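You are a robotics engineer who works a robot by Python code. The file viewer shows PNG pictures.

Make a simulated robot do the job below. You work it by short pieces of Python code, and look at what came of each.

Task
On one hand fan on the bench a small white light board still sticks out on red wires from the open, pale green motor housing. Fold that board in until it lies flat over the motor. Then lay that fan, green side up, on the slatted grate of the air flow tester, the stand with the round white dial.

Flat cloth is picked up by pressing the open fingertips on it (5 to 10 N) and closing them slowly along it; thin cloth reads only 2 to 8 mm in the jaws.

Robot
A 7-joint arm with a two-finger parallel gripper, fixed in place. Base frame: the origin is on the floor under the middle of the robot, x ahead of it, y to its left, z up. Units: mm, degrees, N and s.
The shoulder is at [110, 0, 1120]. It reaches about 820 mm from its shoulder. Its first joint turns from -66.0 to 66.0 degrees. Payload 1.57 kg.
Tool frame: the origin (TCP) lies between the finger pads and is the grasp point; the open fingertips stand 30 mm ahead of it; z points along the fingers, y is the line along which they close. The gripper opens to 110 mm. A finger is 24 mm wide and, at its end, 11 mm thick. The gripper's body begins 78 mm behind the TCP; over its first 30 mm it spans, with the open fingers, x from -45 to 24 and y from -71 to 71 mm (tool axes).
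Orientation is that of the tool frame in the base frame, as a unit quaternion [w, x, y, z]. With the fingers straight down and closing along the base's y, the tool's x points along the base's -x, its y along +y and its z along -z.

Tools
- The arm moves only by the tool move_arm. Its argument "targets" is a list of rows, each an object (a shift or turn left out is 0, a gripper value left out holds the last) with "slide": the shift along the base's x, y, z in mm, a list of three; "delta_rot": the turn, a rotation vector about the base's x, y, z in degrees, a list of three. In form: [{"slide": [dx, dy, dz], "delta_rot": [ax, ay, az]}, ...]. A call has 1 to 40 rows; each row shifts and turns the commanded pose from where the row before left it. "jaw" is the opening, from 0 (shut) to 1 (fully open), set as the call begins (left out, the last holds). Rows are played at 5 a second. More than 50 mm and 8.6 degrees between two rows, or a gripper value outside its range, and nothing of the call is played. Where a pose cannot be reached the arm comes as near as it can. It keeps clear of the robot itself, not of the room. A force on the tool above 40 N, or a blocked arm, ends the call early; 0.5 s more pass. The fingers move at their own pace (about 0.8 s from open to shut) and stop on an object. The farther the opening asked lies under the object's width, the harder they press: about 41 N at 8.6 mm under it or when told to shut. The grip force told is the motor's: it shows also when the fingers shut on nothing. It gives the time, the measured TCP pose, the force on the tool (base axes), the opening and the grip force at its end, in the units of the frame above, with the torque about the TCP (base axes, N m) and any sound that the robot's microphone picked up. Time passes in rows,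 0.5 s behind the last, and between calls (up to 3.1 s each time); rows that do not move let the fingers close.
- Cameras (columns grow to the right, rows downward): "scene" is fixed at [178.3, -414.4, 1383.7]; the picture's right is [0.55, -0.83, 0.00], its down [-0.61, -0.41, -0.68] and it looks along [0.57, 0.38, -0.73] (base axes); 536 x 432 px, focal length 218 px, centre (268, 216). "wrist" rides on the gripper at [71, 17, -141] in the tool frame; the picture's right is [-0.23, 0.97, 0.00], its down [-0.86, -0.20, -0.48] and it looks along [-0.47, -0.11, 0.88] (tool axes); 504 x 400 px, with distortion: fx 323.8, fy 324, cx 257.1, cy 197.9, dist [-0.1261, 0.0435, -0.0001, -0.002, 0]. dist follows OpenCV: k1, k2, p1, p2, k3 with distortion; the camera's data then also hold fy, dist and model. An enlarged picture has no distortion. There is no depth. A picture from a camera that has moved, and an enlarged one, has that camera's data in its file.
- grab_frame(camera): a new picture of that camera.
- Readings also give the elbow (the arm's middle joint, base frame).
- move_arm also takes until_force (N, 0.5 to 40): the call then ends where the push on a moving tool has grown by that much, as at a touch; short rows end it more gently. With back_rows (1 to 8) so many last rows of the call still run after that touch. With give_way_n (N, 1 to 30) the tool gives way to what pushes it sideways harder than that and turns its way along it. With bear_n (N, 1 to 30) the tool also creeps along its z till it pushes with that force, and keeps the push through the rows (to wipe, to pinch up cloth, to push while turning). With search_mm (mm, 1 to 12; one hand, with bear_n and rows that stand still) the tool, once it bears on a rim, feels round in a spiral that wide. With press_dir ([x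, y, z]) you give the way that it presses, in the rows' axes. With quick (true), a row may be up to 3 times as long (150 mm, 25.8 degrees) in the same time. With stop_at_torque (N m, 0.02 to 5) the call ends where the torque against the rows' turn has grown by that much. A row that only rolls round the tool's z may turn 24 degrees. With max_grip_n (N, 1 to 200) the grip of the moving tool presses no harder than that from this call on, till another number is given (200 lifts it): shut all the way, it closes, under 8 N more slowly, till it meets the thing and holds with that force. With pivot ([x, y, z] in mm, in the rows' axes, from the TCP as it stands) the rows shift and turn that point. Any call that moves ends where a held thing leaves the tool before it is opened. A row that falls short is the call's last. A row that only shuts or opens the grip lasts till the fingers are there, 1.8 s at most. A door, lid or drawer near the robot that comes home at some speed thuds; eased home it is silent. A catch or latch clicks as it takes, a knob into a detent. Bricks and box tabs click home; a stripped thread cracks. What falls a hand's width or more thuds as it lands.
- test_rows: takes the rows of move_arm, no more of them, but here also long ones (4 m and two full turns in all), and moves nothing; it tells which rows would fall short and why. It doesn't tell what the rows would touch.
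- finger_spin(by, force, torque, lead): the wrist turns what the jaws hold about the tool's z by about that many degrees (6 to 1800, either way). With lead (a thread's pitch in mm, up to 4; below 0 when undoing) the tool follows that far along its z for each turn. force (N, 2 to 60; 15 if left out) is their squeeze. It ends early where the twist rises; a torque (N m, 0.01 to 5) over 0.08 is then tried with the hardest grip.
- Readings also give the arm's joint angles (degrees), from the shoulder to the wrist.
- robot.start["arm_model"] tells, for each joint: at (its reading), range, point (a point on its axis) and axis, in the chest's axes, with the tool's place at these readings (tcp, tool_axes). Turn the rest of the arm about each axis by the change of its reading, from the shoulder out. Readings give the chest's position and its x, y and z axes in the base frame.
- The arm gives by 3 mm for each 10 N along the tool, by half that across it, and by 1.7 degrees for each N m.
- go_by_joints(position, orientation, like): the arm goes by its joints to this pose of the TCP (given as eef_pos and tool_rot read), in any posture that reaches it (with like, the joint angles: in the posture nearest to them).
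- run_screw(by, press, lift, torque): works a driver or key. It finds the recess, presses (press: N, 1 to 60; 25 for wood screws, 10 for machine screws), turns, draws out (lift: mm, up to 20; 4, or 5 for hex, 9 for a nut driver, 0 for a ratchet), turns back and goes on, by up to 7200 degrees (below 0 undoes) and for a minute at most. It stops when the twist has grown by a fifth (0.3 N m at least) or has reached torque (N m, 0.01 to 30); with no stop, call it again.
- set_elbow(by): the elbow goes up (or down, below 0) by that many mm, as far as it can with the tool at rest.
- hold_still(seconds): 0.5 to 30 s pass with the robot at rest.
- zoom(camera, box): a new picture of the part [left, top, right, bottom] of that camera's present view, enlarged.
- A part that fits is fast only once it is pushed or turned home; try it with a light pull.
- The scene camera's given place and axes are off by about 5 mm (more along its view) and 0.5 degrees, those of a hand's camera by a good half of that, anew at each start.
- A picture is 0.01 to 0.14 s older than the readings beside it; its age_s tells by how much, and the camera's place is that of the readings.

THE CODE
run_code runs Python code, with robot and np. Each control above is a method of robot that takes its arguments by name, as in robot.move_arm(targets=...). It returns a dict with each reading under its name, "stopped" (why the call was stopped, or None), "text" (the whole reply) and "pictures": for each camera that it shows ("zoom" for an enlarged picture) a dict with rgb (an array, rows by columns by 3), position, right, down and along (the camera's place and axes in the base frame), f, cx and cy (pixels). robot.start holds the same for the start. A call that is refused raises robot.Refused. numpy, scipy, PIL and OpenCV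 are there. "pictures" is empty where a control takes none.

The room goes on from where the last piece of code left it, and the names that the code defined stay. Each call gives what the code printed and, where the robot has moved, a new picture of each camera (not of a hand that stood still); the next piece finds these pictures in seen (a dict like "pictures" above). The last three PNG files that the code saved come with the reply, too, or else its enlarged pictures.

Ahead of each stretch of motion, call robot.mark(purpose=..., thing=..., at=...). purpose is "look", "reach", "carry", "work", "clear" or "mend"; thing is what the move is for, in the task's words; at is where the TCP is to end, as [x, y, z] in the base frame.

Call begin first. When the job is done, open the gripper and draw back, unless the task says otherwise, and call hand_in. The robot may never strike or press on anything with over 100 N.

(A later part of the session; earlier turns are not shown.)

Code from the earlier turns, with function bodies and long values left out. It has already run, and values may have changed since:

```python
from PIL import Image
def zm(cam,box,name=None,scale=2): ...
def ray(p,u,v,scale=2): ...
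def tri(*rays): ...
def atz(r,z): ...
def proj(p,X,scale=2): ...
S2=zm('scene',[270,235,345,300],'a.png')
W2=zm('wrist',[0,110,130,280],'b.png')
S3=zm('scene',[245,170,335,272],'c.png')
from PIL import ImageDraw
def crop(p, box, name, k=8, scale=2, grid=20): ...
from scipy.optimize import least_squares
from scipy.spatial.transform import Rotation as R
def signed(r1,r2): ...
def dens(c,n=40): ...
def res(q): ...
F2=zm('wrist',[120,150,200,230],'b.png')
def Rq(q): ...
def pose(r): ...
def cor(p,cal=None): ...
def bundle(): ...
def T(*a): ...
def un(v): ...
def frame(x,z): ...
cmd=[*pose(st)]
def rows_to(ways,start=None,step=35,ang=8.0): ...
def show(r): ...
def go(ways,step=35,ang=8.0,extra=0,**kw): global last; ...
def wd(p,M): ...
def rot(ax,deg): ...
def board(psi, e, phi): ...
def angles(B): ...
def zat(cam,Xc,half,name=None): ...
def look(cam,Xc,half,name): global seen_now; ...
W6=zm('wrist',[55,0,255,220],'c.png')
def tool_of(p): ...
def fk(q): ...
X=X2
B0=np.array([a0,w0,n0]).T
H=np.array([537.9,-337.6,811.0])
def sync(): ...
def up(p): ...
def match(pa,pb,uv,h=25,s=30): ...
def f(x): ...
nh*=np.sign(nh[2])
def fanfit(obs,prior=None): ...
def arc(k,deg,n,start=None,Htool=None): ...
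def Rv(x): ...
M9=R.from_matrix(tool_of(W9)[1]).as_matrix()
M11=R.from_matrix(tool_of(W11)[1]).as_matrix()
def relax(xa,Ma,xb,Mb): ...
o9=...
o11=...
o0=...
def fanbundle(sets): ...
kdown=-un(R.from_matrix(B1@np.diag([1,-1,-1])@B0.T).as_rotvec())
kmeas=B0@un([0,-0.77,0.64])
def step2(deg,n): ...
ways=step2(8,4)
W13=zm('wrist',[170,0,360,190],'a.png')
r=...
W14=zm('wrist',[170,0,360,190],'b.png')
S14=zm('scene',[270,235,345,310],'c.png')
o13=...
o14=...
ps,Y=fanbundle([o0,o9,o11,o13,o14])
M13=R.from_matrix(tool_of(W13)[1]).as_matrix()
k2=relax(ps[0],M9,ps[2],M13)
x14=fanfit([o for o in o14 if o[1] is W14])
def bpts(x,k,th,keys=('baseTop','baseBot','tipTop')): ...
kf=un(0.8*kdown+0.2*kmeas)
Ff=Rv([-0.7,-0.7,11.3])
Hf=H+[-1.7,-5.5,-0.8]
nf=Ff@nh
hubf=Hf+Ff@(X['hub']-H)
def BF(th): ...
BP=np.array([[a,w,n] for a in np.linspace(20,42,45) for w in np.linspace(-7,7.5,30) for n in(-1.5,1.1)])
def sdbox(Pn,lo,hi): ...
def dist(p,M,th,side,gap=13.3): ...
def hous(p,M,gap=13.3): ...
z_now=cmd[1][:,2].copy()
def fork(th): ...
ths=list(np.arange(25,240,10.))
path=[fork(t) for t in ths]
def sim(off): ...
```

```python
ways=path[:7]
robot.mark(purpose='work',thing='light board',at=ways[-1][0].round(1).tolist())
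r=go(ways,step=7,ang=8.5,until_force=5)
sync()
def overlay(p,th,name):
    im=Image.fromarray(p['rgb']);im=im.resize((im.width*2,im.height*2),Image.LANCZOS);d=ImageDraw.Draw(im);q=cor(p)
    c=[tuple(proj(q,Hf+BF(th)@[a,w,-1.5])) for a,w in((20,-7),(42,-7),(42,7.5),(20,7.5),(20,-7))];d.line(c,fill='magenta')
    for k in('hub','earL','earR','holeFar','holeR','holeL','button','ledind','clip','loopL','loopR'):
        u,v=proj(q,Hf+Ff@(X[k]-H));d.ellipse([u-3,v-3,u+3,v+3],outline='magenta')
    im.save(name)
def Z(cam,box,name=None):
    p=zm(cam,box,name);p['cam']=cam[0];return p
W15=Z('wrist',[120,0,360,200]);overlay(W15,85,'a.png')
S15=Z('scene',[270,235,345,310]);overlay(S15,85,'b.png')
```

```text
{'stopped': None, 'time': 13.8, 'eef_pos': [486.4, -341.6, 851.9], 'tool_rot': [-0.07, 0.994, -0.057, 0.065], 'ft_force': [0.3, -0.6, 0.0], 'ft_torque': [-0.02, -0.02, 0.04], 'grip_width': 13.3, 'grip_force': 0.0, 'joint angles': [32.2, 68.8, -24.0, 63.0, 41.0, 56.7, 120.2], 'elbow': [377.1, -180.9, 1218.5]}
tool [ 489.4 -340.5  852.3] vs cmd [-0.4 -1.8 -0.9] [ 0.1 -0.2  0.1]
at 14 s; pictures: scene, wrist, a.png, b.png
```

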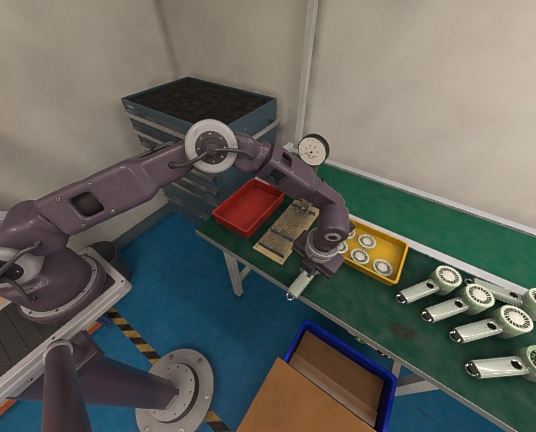

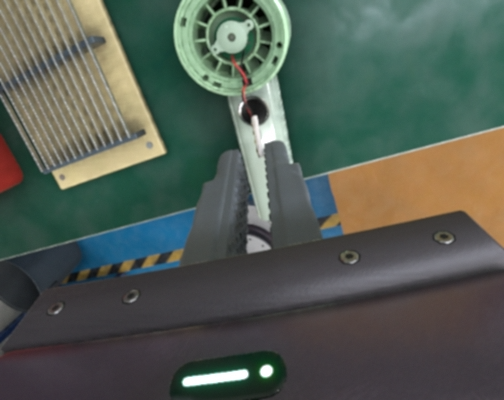

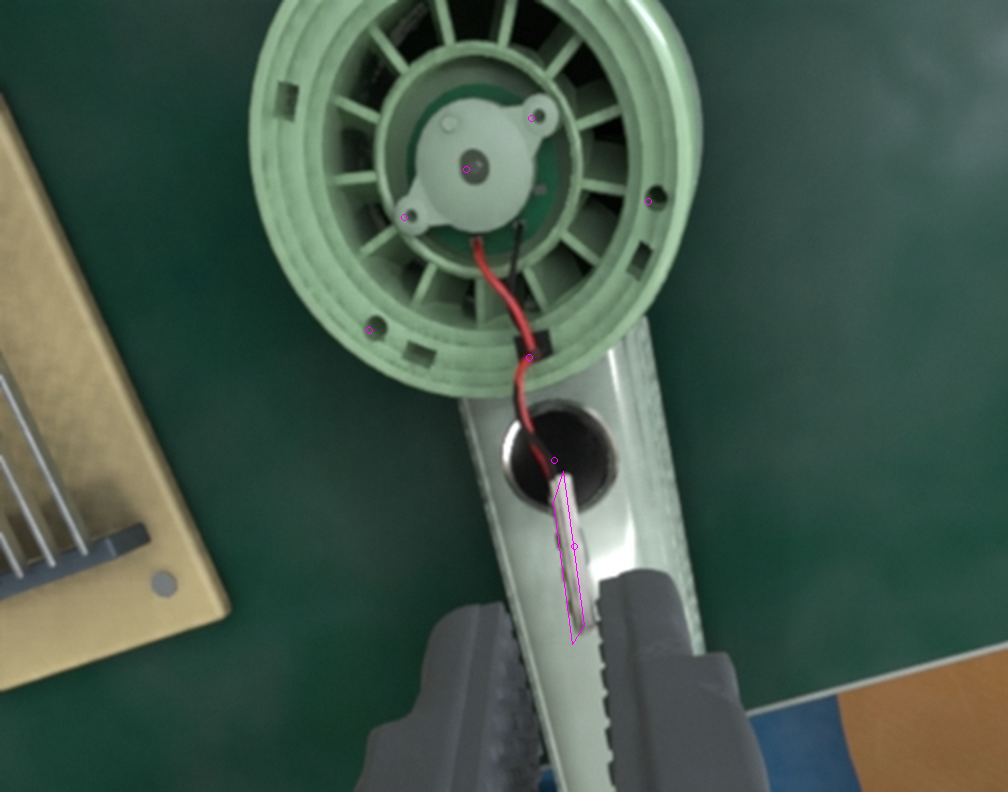

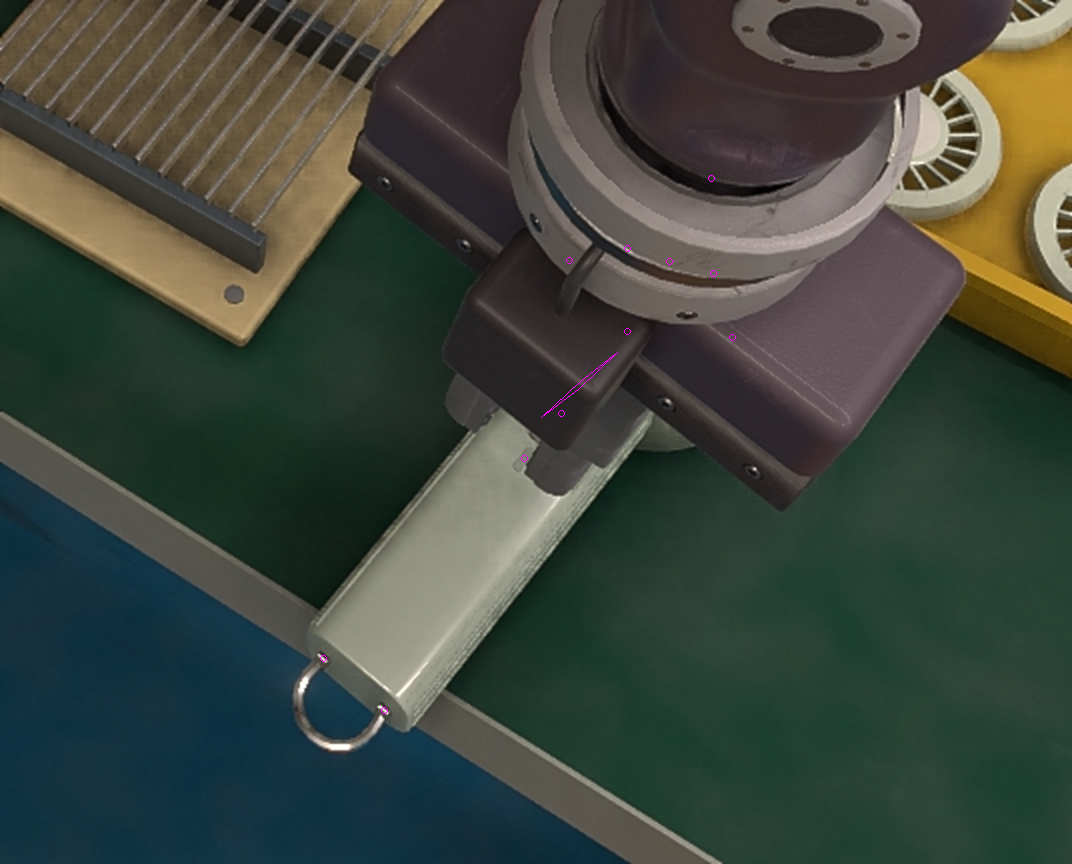

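```python
gap=17.6
ways=[(p-M[:,1]*(gap-13.3)/2+[0,.5,0],M) for p,M in path[7:19]];print(ths[18])
robot.mark(purpose='work',thing='light board',at=ways[-1][0].round(1).tolist())
r=go(ways,step=10,ang=8.5,until_force=5,jaw=gap/110)
sync()
W16=Z('wrist',[150,70,390,235]);overlay(W16,205,'a.png')
S16=Z('scene',[270,235,345,310]);overlay(S16,205,'b.png')
```

```text
205.0
{'stopped': None, 'time': 17.5, 'eef_pos': [548.4, -325.1, 856.3], 'tool_rot': [-0.044, 0.981, -0.176, 0.063], 'ft_force': [0.3, 0.2, -0.3], 'ft_torque': [0.01, 0.02, -0.02], 'grip_width': 18.1, 'grip_force': 0.1, 'joint angles': [25.0, 72.7, -28.3, 52.8, 41.1, 58.9, 144.7], 'elbow': [401.0, -149.7, 1199.0]}
tool [ 551.6 -323.8  856.6] vs cmd [-0.3 -0.4 -1.9] [-0.  -0.2 -0.1]
at 18 s; pictures: scene, wrist, a.png, b.png
```

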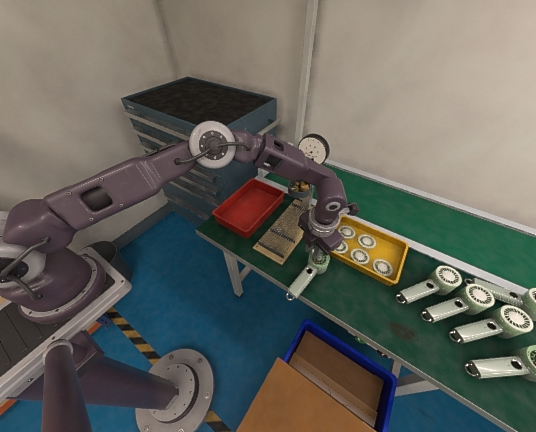

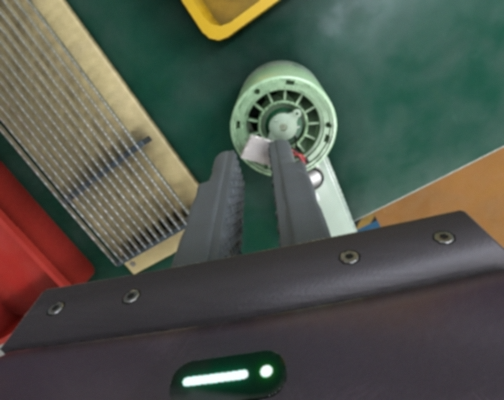

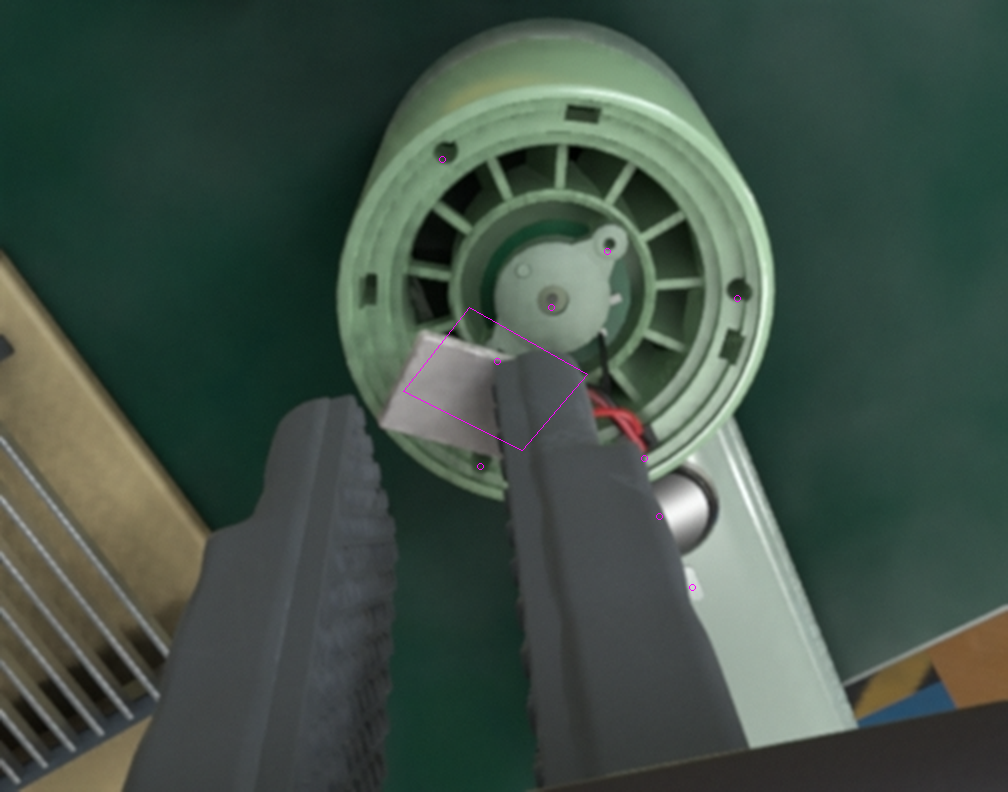

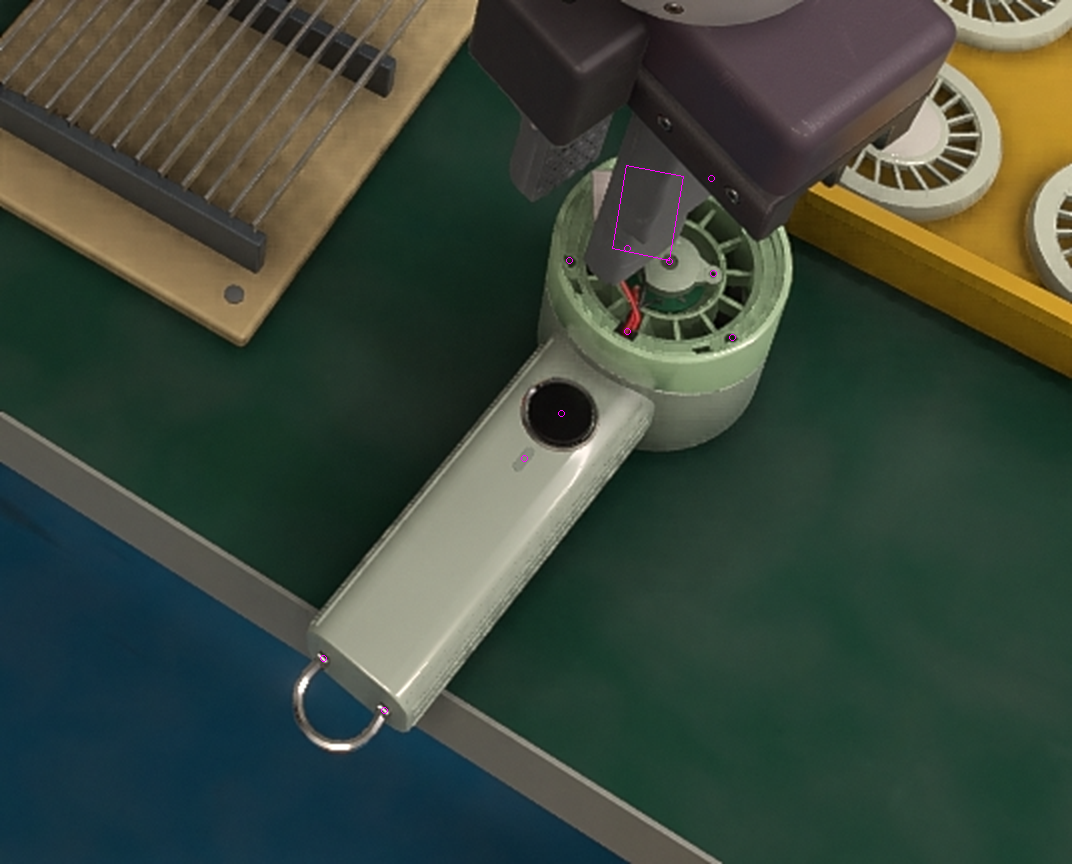

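```python
W17=Z('wrist',[228,105,318,180],'a.png')
S17=Z('scene',[300,241,336,273],'b.png')
for p in (W17,S17):
    print([proj(cor(p),Hf+Ff@(X[k]-H)).round() for k in('hub','earR','clip','holeR')])
```

```text
[array([603., 257.]), array([748., 114.]), array([841., 644.]), array([1079.,  234.])]
[array([566., 449.]), array([667., 477.]), array([466., 615.]), array([711., 627.])]
at 18 s; pictures: a.png, b.png
```

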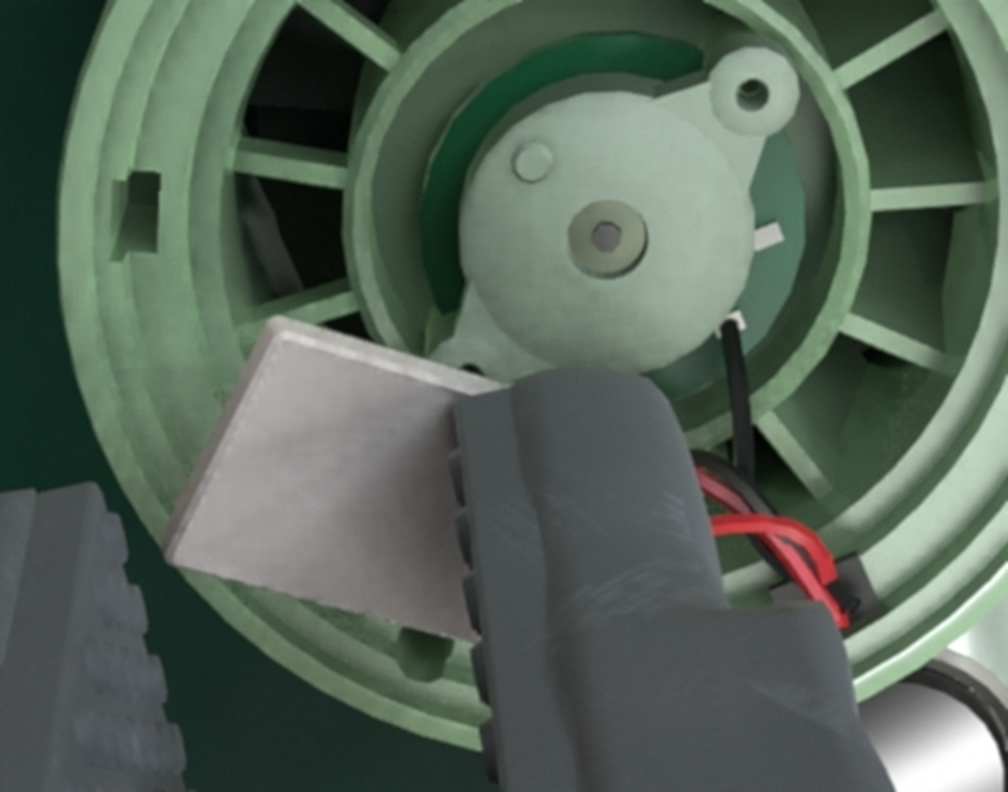

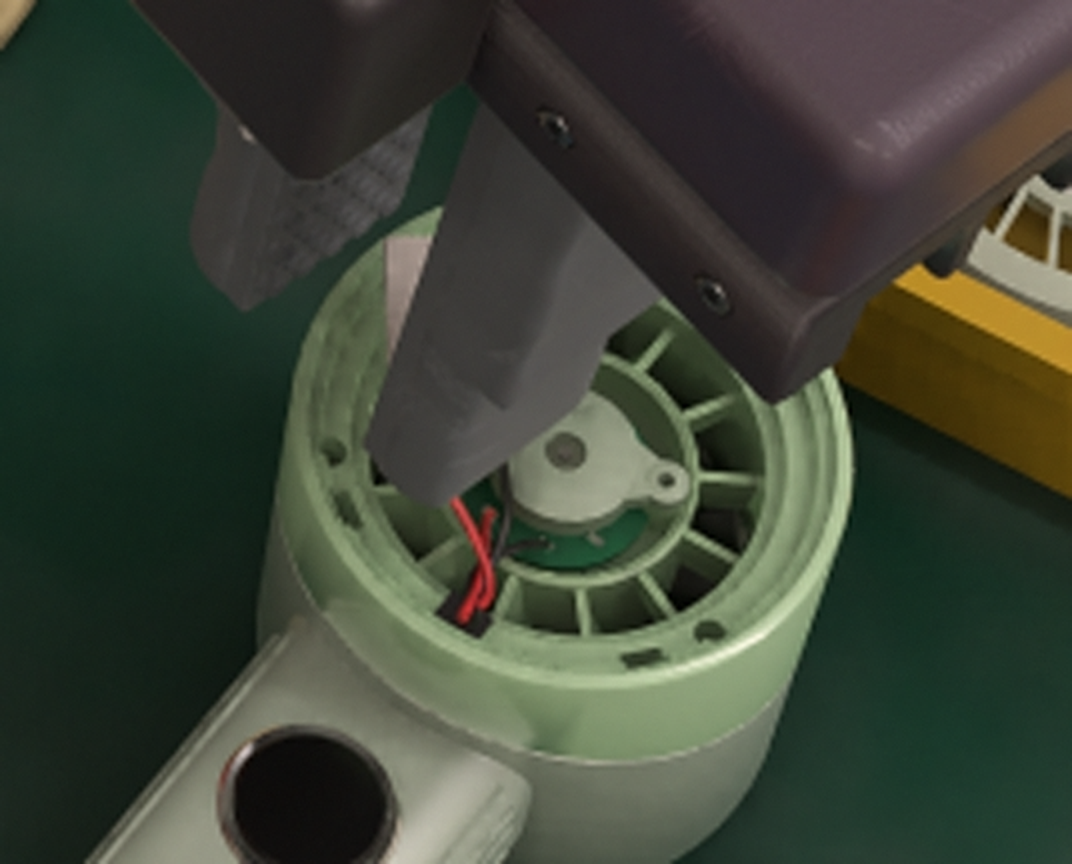

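```python
def FX(k): return Hf+Ff@(X[k]-H)
def camfix(p,obs):
    q=cor(p)
    s=least_squares(lambda d:np.r_[np.concatenate([proj(q,FX(k)-d)-uv for k,uv in obs.items()])/1.5,d/1.5],np.zeros(3));print('cam offset',s.x.round(1));return s.x
d16=camfix(W16,{'hub':(552,300),'earR':(609,244),'holeFar':(445,153),'holeR':(739,289),'sqR':(732,346),'sqfarR':(582,113),'sqfarL':(369,290),'nub':(523,271)})
q17=cor(W17);q17['position']=q17['position']+d16;s17=cor(S17)
print('corner',tri(ray(q17,172,564),ray(s17,386,240)))
def lined(q,A,B,uv):
    a,b=proj(q,A),proj(q,B);t=un(b-a);return (np.array(uv)-a)@[-t[1],t[0]]
def f(x):
    B=Ff@Rv(x[:3])@rot(kf,205)@B0;P_=lambda a,w:Hf+B@[a,w,-1.4];L=42+x[3];w1=7.3+x[4];w2=-7.3-x[4]
    return np.r_[(proj(q17,P_(L,w1))-(279,330))/3,(proj(q17,P_(L,w2))-(172,564))/3,(proj(s17,P_(L,w2))-(386,240))/2,
      lined(q17,P_(L,w2),P_(20,w2),(476,640))/3,lined(q17,P_(L,w1),P_(20,w1),(460,392))/3,lined(s17,P_(L,w2),P_(20,w2),(388,350))/2,x[3],x[4]*2]
s=least_squares(f,np.zeros(5));print(s.x.round(1),s.fun.round(1))
rv=R.from_matrix(Rv(s.x[:3])@rot(kf,205)).as_rotvec();k3=-un(rv);th3=360-np.degrees(np.linalg.norm(rv));print(k3,th3)
kf=k3
for t in np.arange(195,240,5):
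    B=BF(t);c=Hf+31*B[:,0];print(t,(c-hubf).round(1),'h',((c-hubf)@nf).round(1),'tilt',np.degrees(np.arccos(-B[:,2]@nf)).round(1),[round(float((Hf+B@[a,w,-1.4]-hubf)@nf),1) for a,w in((20,7),(20,-7),(42,7),(42,-7))])
tp,tM=tool_of(W17);tp=tp+d16;print(tp,cmd[0],dist(tp,tM,th3,1,18.1),BF(th3).T@(tp+tM@[12,9,30]-Hf))
```

```text
cam offset [-0.7  0.7  0.3]
corner (array([ 563. , -316.8,  828.6]), [0.1, 0.1])
[-2.9  4.7 12.  -0.9 -0.2] [-0.1  0.7  0.1 -1.3 -0.5  0.  -2.   0.5  1.  -0.9 -0.4]
[-0.02384648  0.80959923 -0.58649845] 202.03597237744836
195 [-5.6 16.5 16.7] h 17.3 tilt 23.8 [14.3, 14.1, 23.2, 22.9]
200 [-3.7 15.6 15. ] h 15.3 tilt 19.8 [12.9, 13.0, 20.4, 20.4]
205 [-2.  14.5 13.1] h 13.3 tilt 15.8 [11.5, 11.8, 17.5, 17.8]
210 [-0.6 13.4 11.2] h 11.2 tilt 11.9 [10.1, 10.5, 14.5, 15.0]
215 [ 0.7 12.1  9.1] h 9.0 tilt 8.0 [8.6, 9.2, 11.5, 12.1]
220 [ 1.8 10.8  7.1] h 6.8 tilt 4.5 [7.1, 7.8, 8.5, 9.2]
225 [2.7 9.4 4.9] h 4.5 tilt 3.0 [5.7, 6.4, 5.5, 6.2]
230 [3.3 7.9 2.8] h 2.3 tilt 5.5 [4.3, 5.0, 2.5, 3.2]
235 [3.7 6.3 0.6] h 0.1 tilt 9.1 [2.9, 3.5, -0.5, 0.1]
[ 550.88287202 -323.12461863  856.97021072] [ 551.92329183 -323.38259282  858.48159604] 2.2699173741514485 [32.37385825  7.27300105 -3.74145603]
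at 18 s; pictures: none, as the robot has not moved
```

```python
cmd[0]=tp.copy();M=cmd[1];gap=18.1
def rest_on(th,a,w):
    p=Hf+BF(th)@[a,w,-1.5]-M@[0,gap/2+4,30]
    while dist(p,M,th,1,gap)<0: p=p+0.1*nf
    return p
ways=[(rest_on(210,23,5),M),(rest_on(216,26,3),M),(rest_on(222,27,2),M)]
ways+=[(ways[-1][0]+np.array([.5,-.7,-2.])*i,M) for i in (1,2,3,4)]
print(cmd[0].round(1),[(w[0].round(1),hous(*w,gap).round(1)) for w in ways])
robot.mark(purpose='work',thing='light board',at=ways[-3][0].round(1).tolist())
rows=rows_to(ways[:3],step=3.5)+rows_to(ways[3:],start=ways[2],step=1.2)
r=robot.move_arm(targets=rows,until_force=2.5);show(r);print(r['text'])
cmd[0]=ways[-1][0].copy()
tp,tM=sync()
W18=Z('wrist',[200,80,350,200]);overlay(W18,225,'a.png')
S18=Z('scene',[300,241,336,273]);overlay(S18,225,'b.png')
S19=Z('scene',[270,235,345,310]);overlay(S19,225,'c.png')
```

```text
[ 550.9 -323.1  857. ] [(array([ 557.5, -327.4,  851.6]), np.float64(6.3)), (array([ 560.3, -325.6,  850.2]), np.float64(4.4)), (array([ 562. , -325.7,  847.3]), np.float64(1.4)), (array([ 562.5, -326.4,  845.3]), np.float64(-0.7)), (array([ 563. , -327.1,  843.3]), np.float64(-2.7)), (array([ 563.5, -327.8,  841.3]), np.float64(-4.8)), (array([ 564. , -328.5,  839.3]), np.float64(-6.8))]
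{'stopped': "stopped in row 10: the force on the tool changed by as much as was asked; the commanded pose now lies on the row's line, as far along as the tool got", 'time': 20.1, 'eef_pos': [560.3, -329.9, 846.8], 'tool_rot': [-0.043, 0.981, -0.176, 0.062], 'ft_force': [-0.7, 0.1, 0.8], 'ft_torque': [0.01, 0.0, 0.02], 'grip_width': 18.0, 'grip_force': 0.1, 'joint angles': [25.8, 76.0, -27.9, 46.6, 40.2, 60.6, 147.6], 'elbow': [407.7, -156.4, 1178.1]}
time: 20.1
eef_pos: [560.3, -329.9, 846.8]
tool_rot: [-0.043, 0.981, -0.176, 0.062]
ft_force: [-0.7, 0.1, 0.8]
ft_torque: [0.01, 0.0, 0.02]
grip_width: 18.0
grip_force: 0.1
joint angles: [25.8, 76.0, -27.9, 46.6, 40.2, 60.6, 147.6]
elbow: [407.7, -156.4, 1178.1]
joints allow a turn about the tool's z of: [30.0, -360.0]
chest position: [110.4, 0.9, 1120.4]
chest axes: [[1.0, 0.0, 0.0], [0.0, 1.0, 0.0], [0.0, 0.0, 1.0]]
stopped in row 10: the force on the tool changed by as much as was asked; the commanded pose now lies on the row's line, as far along as the tool got
tool [ 562.1 -327.9  847.1] vs cmd [-2.   0.7  7.8] [-0.1 -0.1 -0.2]
at 20 s; pictures: scene, wrist, a.png, b.png, c.png
```

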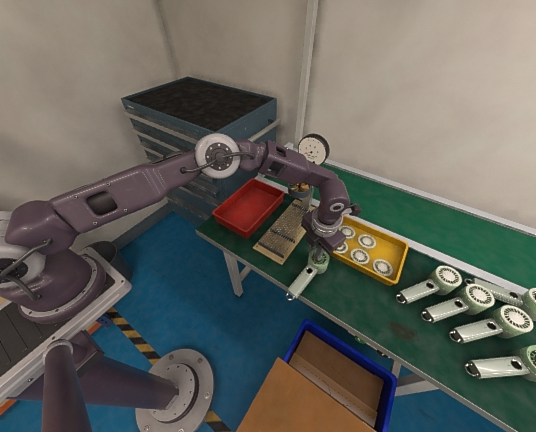

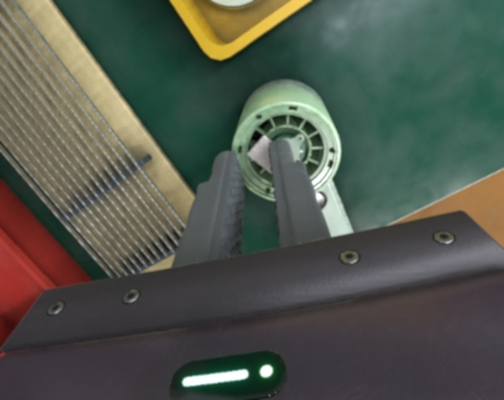

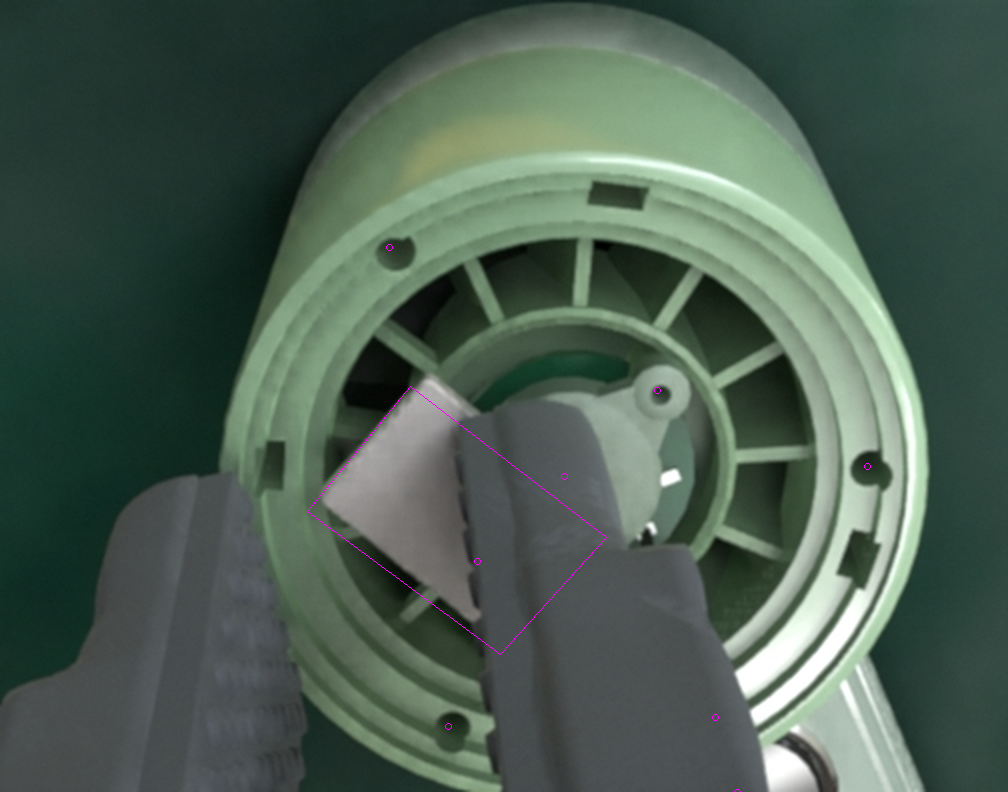

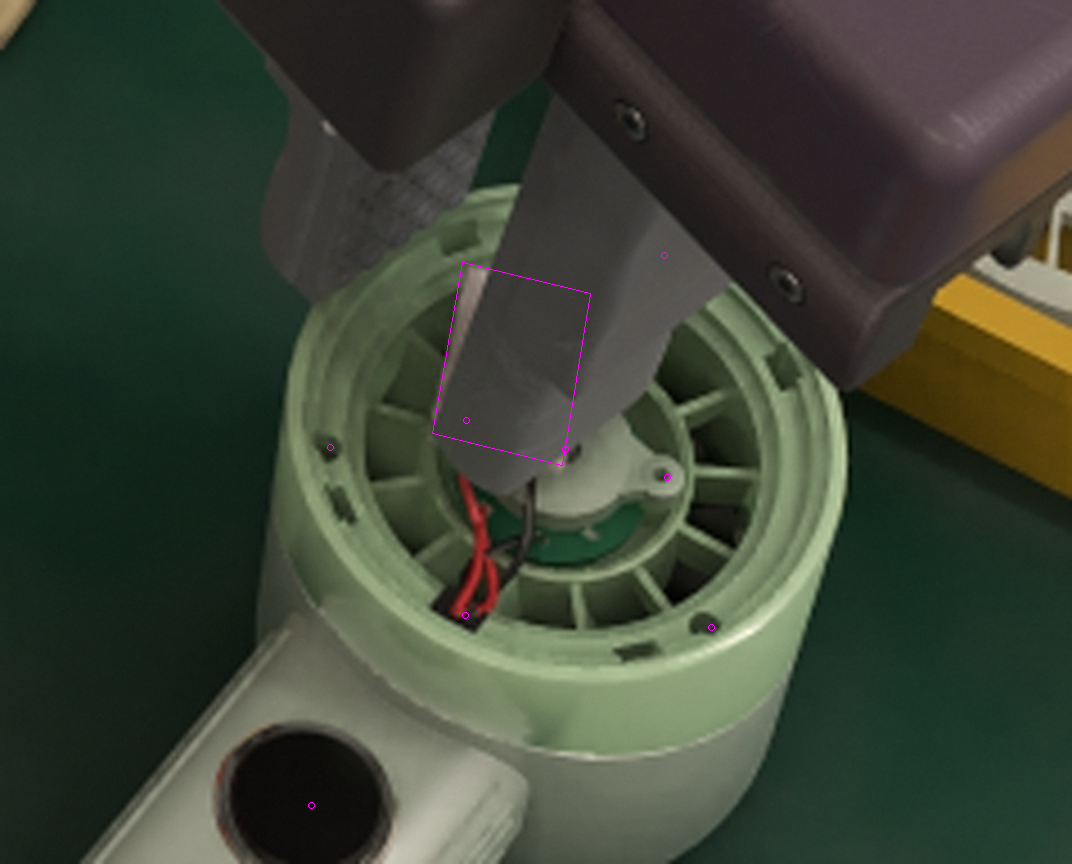

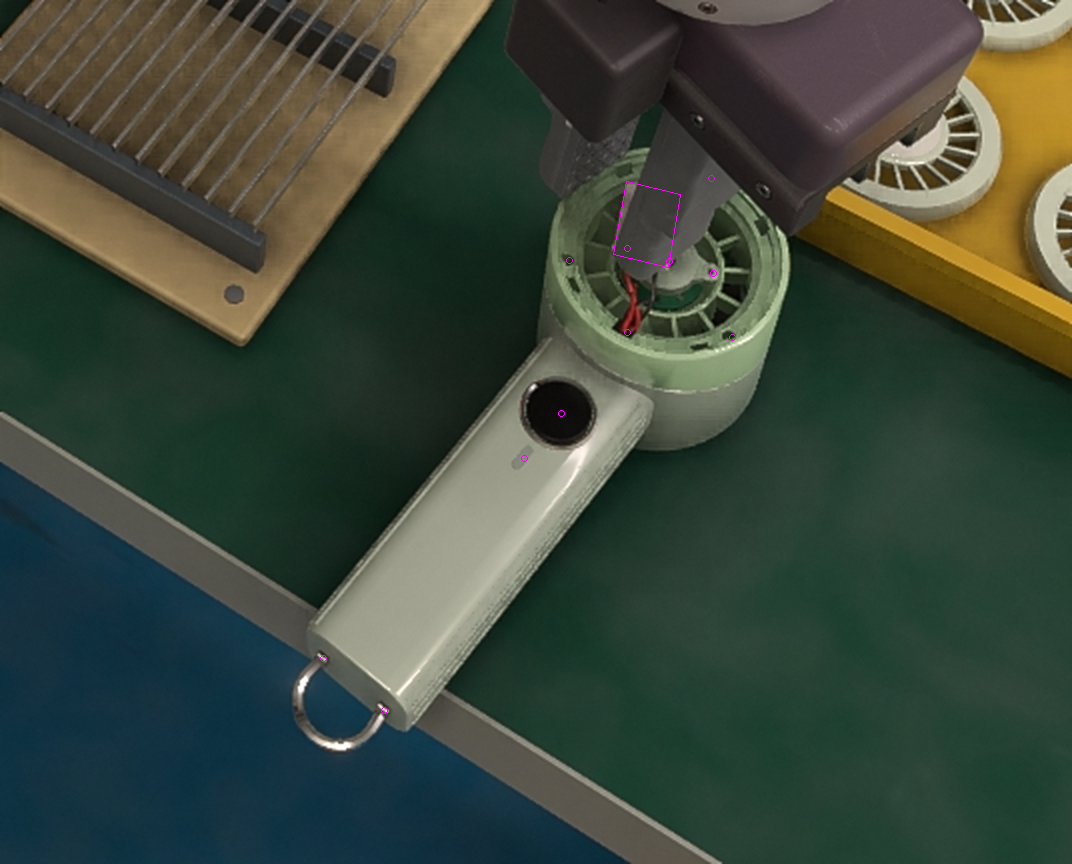

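```python
o18=[(k,W18,uv) for k,uv in {'earR':(661,394),'holeFar':(396,253),'holeR':(871,470),'sqR':(859,560),'sqfarR':(618,196),'sqfarL':(271,465),'holeL':(452,731),'chip':(670,478)}.items()]+[(k,S18,uv) for k,uv in {'earR':(662,475),'holeR':(705,625),'sqR':(637,652),'holeL':(329,447),'sqL':(341,505),'sqfarL':(460,238),'sqfarR':(783,364),'button':(303,799)}.items()]+[('loopL',S19,(322,658)),('loopR',S19,(383,709))]
ps2,Y2=fanbundle([o0,o14,o18])
F18=Rv(ps2[1][3:]);H18=H+ps2[1][:3]+F18@(Y2['hub']-X['hub'])
q=cor(W18);sq=cor(S18)
dd=least_squares(lambda d:np.concatenate([proj(q,H18+F18@(X[k]-H)-d)-uv for k,p,uv in o18 if p is W18]),np.zeros(3)).x;print(dd)
q['position']=q['position']+dd
cn=tri(ray(q,322,497),ray(sq,466,264));n18=F18@nh;hub18=H18+F18@(X['hub']-H);print(cn,'corner h',(cn[0]-hub18)@n18,'pivot h',(H18-hub18)@n18)
def f(x):
    B=F18@Rv(x[:3])@rot(kf,225)@B0;P_=lambda a,w:H18+B@[a,w,-1.4];L=41.5+x[3];w1=7.1+x[4];w2=-w1
    return np.r_[(proj(q,P_(L,w1))-(424,381))/2,(proj(q,P_(L,w2))-(323,497))/2,(proj(sq,P_(L,w2))-(466,264))/2,
      lined(q,P_(L,w2),P_(20,w2),(477,620))/2,lined(sq,P_(L,w2),P_(20,w2),(441,385))/2,x[3],x[4]*2]
s=least_squares(f,np.zeros(5));print(s.x.round(1),s.fun.round(1))
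B=Rv(s.x[:3])@rot(kf,225)@B0;print('tilt',np.degrees(np.arccos(-B[:,2]@nh)),'along',np.degrees(np.arcsin(B[:,0]@nh)),'across',np.degrees(np.arcsin(B[:,1]@nh)))
c3=cor(S3)
print('bars',T((S2,(224,272)),(W2,(501,375)),(W6,(517,243))),T((S3,(270,607)),(F2,(588,232)),(W6,(200,63))))
for z in (769,772):
    print({k:atz(ray(c3,*a),z) for k,a in {'farR':(750,365),'farL':(557,280),'nearR':(482,727),'nearL':(270,607)}.items()})
for z in (925,935,945): print('vane',atz(ray(c3,617,128),z),[atz(ray(c3,*a),z) for a in((519,135),(716,130),(570,178),(620,68))])
S20=Z('scene',[275,125,340,215],'a.png')
S21=Z('scene',[278,250,328,305],'b.png')
```

```text
[[-1.54 -5.08 -1.71 -0.71 -2.01 11.22]
 [-1.47 -4.64 -1.29 -1.11 -0.7  11.17]] [0.54 0.27 0.97 0.56 0.62 0.2  0.52 0.18 0.82 0.4  0.44 0.17] [-0.1 -0.1  0.1 -0.2  0.   0.2  0.   0.7  0.2  0.4  0.8 -0.2] rms 1.06
[0.4329073  0.75619369 0.03952569]
(array([ 574.1, -323.8,  815.7]), [0.3, 0.3]) corner h 5.285095054636678 pivot h 4.846642827090038
[-0.9  1.2 -2.   0.5 -0.1] [ 0.   0.2 -1.2  0.   1.3  1.6 -1.5  0.8  0.5 -0.2]
tilt 2.6766792941968958 along -1.8995508124429867 across -1.8851291895427924
bars (array([ 529.6, -239.9,  772.7]), [0.3, 0.6, 0.5]) (array([ 528.9, -138.1,  771.6]), [0.9, 0.6, 0.5])
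{'farR': array([ 765.1, -237.6,  769. ]), 'farL': array([ 763.6, -136.4,  769. ]), 'nearR': array([ 529.9, -238.7,  769. ]), 'nearL': array([ 529.4, -137.5,  769. ])}
{'farR': array([ 762.2, -238.5,  772. ]), 'farL': array([ 760.7, -137.8,  772. ]), 'nearR': array([ 528.2, -239.6,  772. ]), 'nearL': array([ 527.7, -138.9,  772. ])}
vane [ 701.4 -184.1  925. ] [array([ 675.9, -155. ,  925. ]), array([ 722.2, -216.3,  925. ]), array([ 665., -184.,  925.]), array([ 735.6, -166.6,  925. ])]
vane [ 689.8 -189.2  935. ] [array([ 665. , -160.8,  935. ]), array([ 710.2, -220.7,  935. ]), array([ 654.3, -189.1,  935. ]), array([ 723.3, -172.1,  935. ])]
vane [ 678.3 -194.3  945. ] [array([ 654. , -166.5,  945. ]), array([ 698.3, -225.1,  945. ]), array([ 643.6, -194.2,  945. ]), array([ 711. , -177.6,  945. ])]
at 20 s; pictures: a.png, b.png
```

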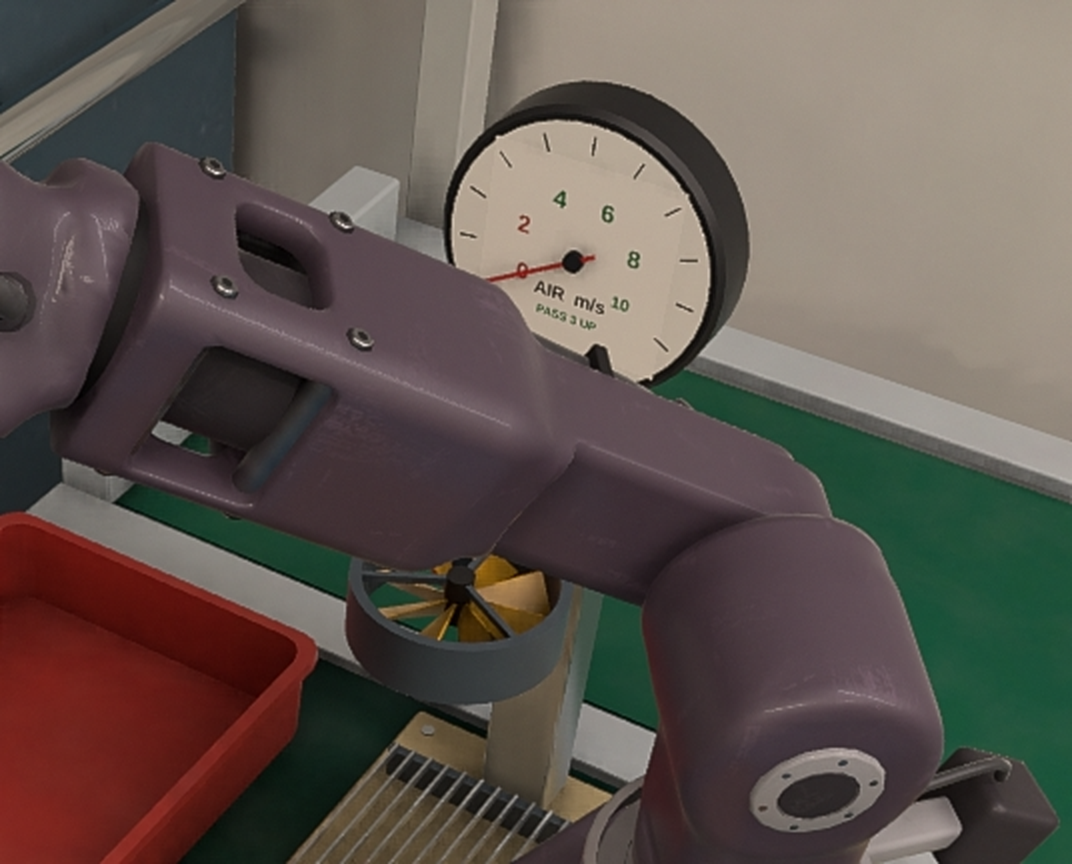

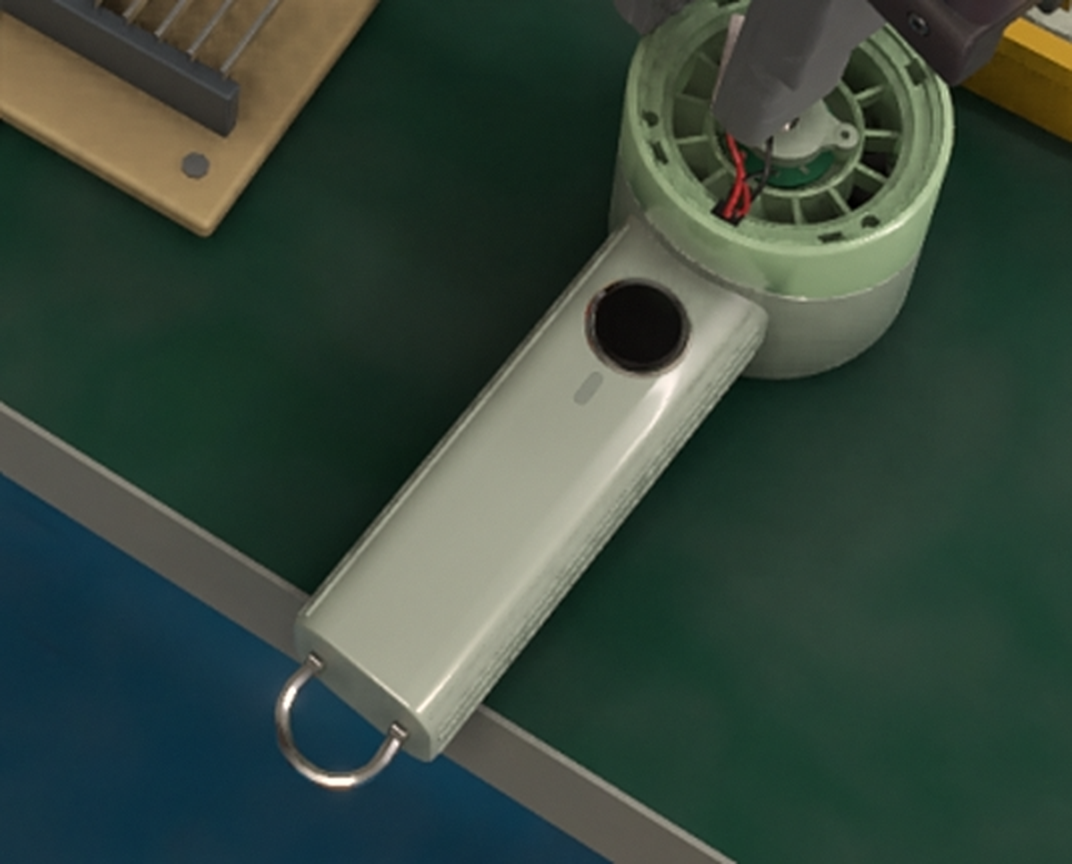

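```python
cmd[0]=tp+dd
lc=(FX('loopL')+FX('loopR'))/2
fx=hubf-lc;fx=un(fx-nf*(fx@nf));FB=np.array([fx,np.cross(nf,fx),nf]).T
print(FB.round(3),{k:(FB.T@(FX(k)-hubf)).round(1) for k in('loopL','loopR','button','ledind','clip')})
hx=un([fx[0],fx[1],0]);lean=np.radians(19)
Mg=frame(hx,hx*np.sin(lean)-np.array([0,0,np.cos(lean)]))
hz=(FB.T@(lc-hubf))[2]
tipg=hubf+FB@[-58,0,hz-10];pgf=tipg-30*Mg[:,2];print(tipg,pgf)
def slerp(A,B,s): return R.from_rotvec(R.from_matrix(B@A.T).as_rotvec()*s).as_matrix()@A
tip0=cmd[0]+30*cmd[1][:,2]
tips=[(tip0+[-2,0,9],0.0),(tip0+[-14,-2,16],.2),(tip0+[-34,-5,15],.5),(tipg+[2,0,58],.8),(tipg+[-6,1,38],1),(tipg+[-5,1,18],1),(tipg+[-2,0,6],1),(tipg,1)]
ways=[(t-30*slerp(cmd[1],Mg,s)[:,2],slerp(cmd[1],Mg,s)) for t,s in tips]
print([round(hous(*w,40),1) for w in ways])
yaw=-np.degrees(np.arctan2(fx[1],fx[0]));Dp=rot([0,0,1],yaw);Mp=Dp@Mg
pp=np.array([689,-189,hubf[2]+22])+Dp@(pgf-hubf);print(yaw,pp)
t=robot.test_rows(targets=rows_to(ways+[(pgf+[0,0,55],Mg),(pp+[0,0,25],Mp),(pp,Mp)]))['text'];print(t)
if 'every' in t:
    robot.mark(purpose='reach',thing='hand fan',at=pgf.round(1).tolist())
    r=go(ways,jaw=0.55,max_grip_n=25)
    sync()
    W22=Z('wrist',[120,0,390,215]);overlay(W22,226,'a.png')
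    S22=Z('scene',[300,241,336,273]);overlay(S22,226,'b.png')
    S23=Z('scene',[270,235,345,310]);overlay(S23,226,'c.png')
```

```text
[[ 0.982  0.134 -0.136]
 [-0.135  0.991  0.001]
 [ 0.135  0.017  0.991]] {'loopL': array([-133.2,    9.8,  -29.9]), 'loopR': array([-133.4,   -9.8,  -29.9]), 'button': array([-46.7,  -0.1, -15.5]), 'ledind': array([-62.6,  -0.1, -16.1]), 'clip': array([-25.8,  -3.8,   4.8])}
[ 511.20866777 -335.01827805  761.61907073] [ 501.53217239 -333.69140271  789.984628  ]
[np.float64(9.6), np.float64(18.6), np.float64(20.2), np.float64(13.5), np.float64(19.9), np.float64(21.5), np.float64(20.4), np.float64(19.4)]
7.8079063266823185 [ 627.14043378 -188.32005648  811.984628  ]
every row is in reach
{'stopped': None, 'time': 21.9, 'eef_pos': [499.4, -335.1, 788.2], 'tool_rot': [0.014, 0.984, -0.069, 0.164], 'ft_force': [0.2, -0.7, 0.5], 'ft_torque': [-0.03, -0.02, 0.01], 'grip_width': 60.4, 'grip_force': 0.0, 'joint angles': [34.9, 69.7, -13.5, 77.8, 56.3, 26.6, 100.3], 'elbow': [375.8, -191.1, 1212.1]}
tool [ 500.2 -334.5  787.1] vs cmd [-1.3 -0.8 -2.8] [ 0.1  0.  -0. ]
at 22 s; pictures: scene, wrist, a.png, b.png, c.png
```

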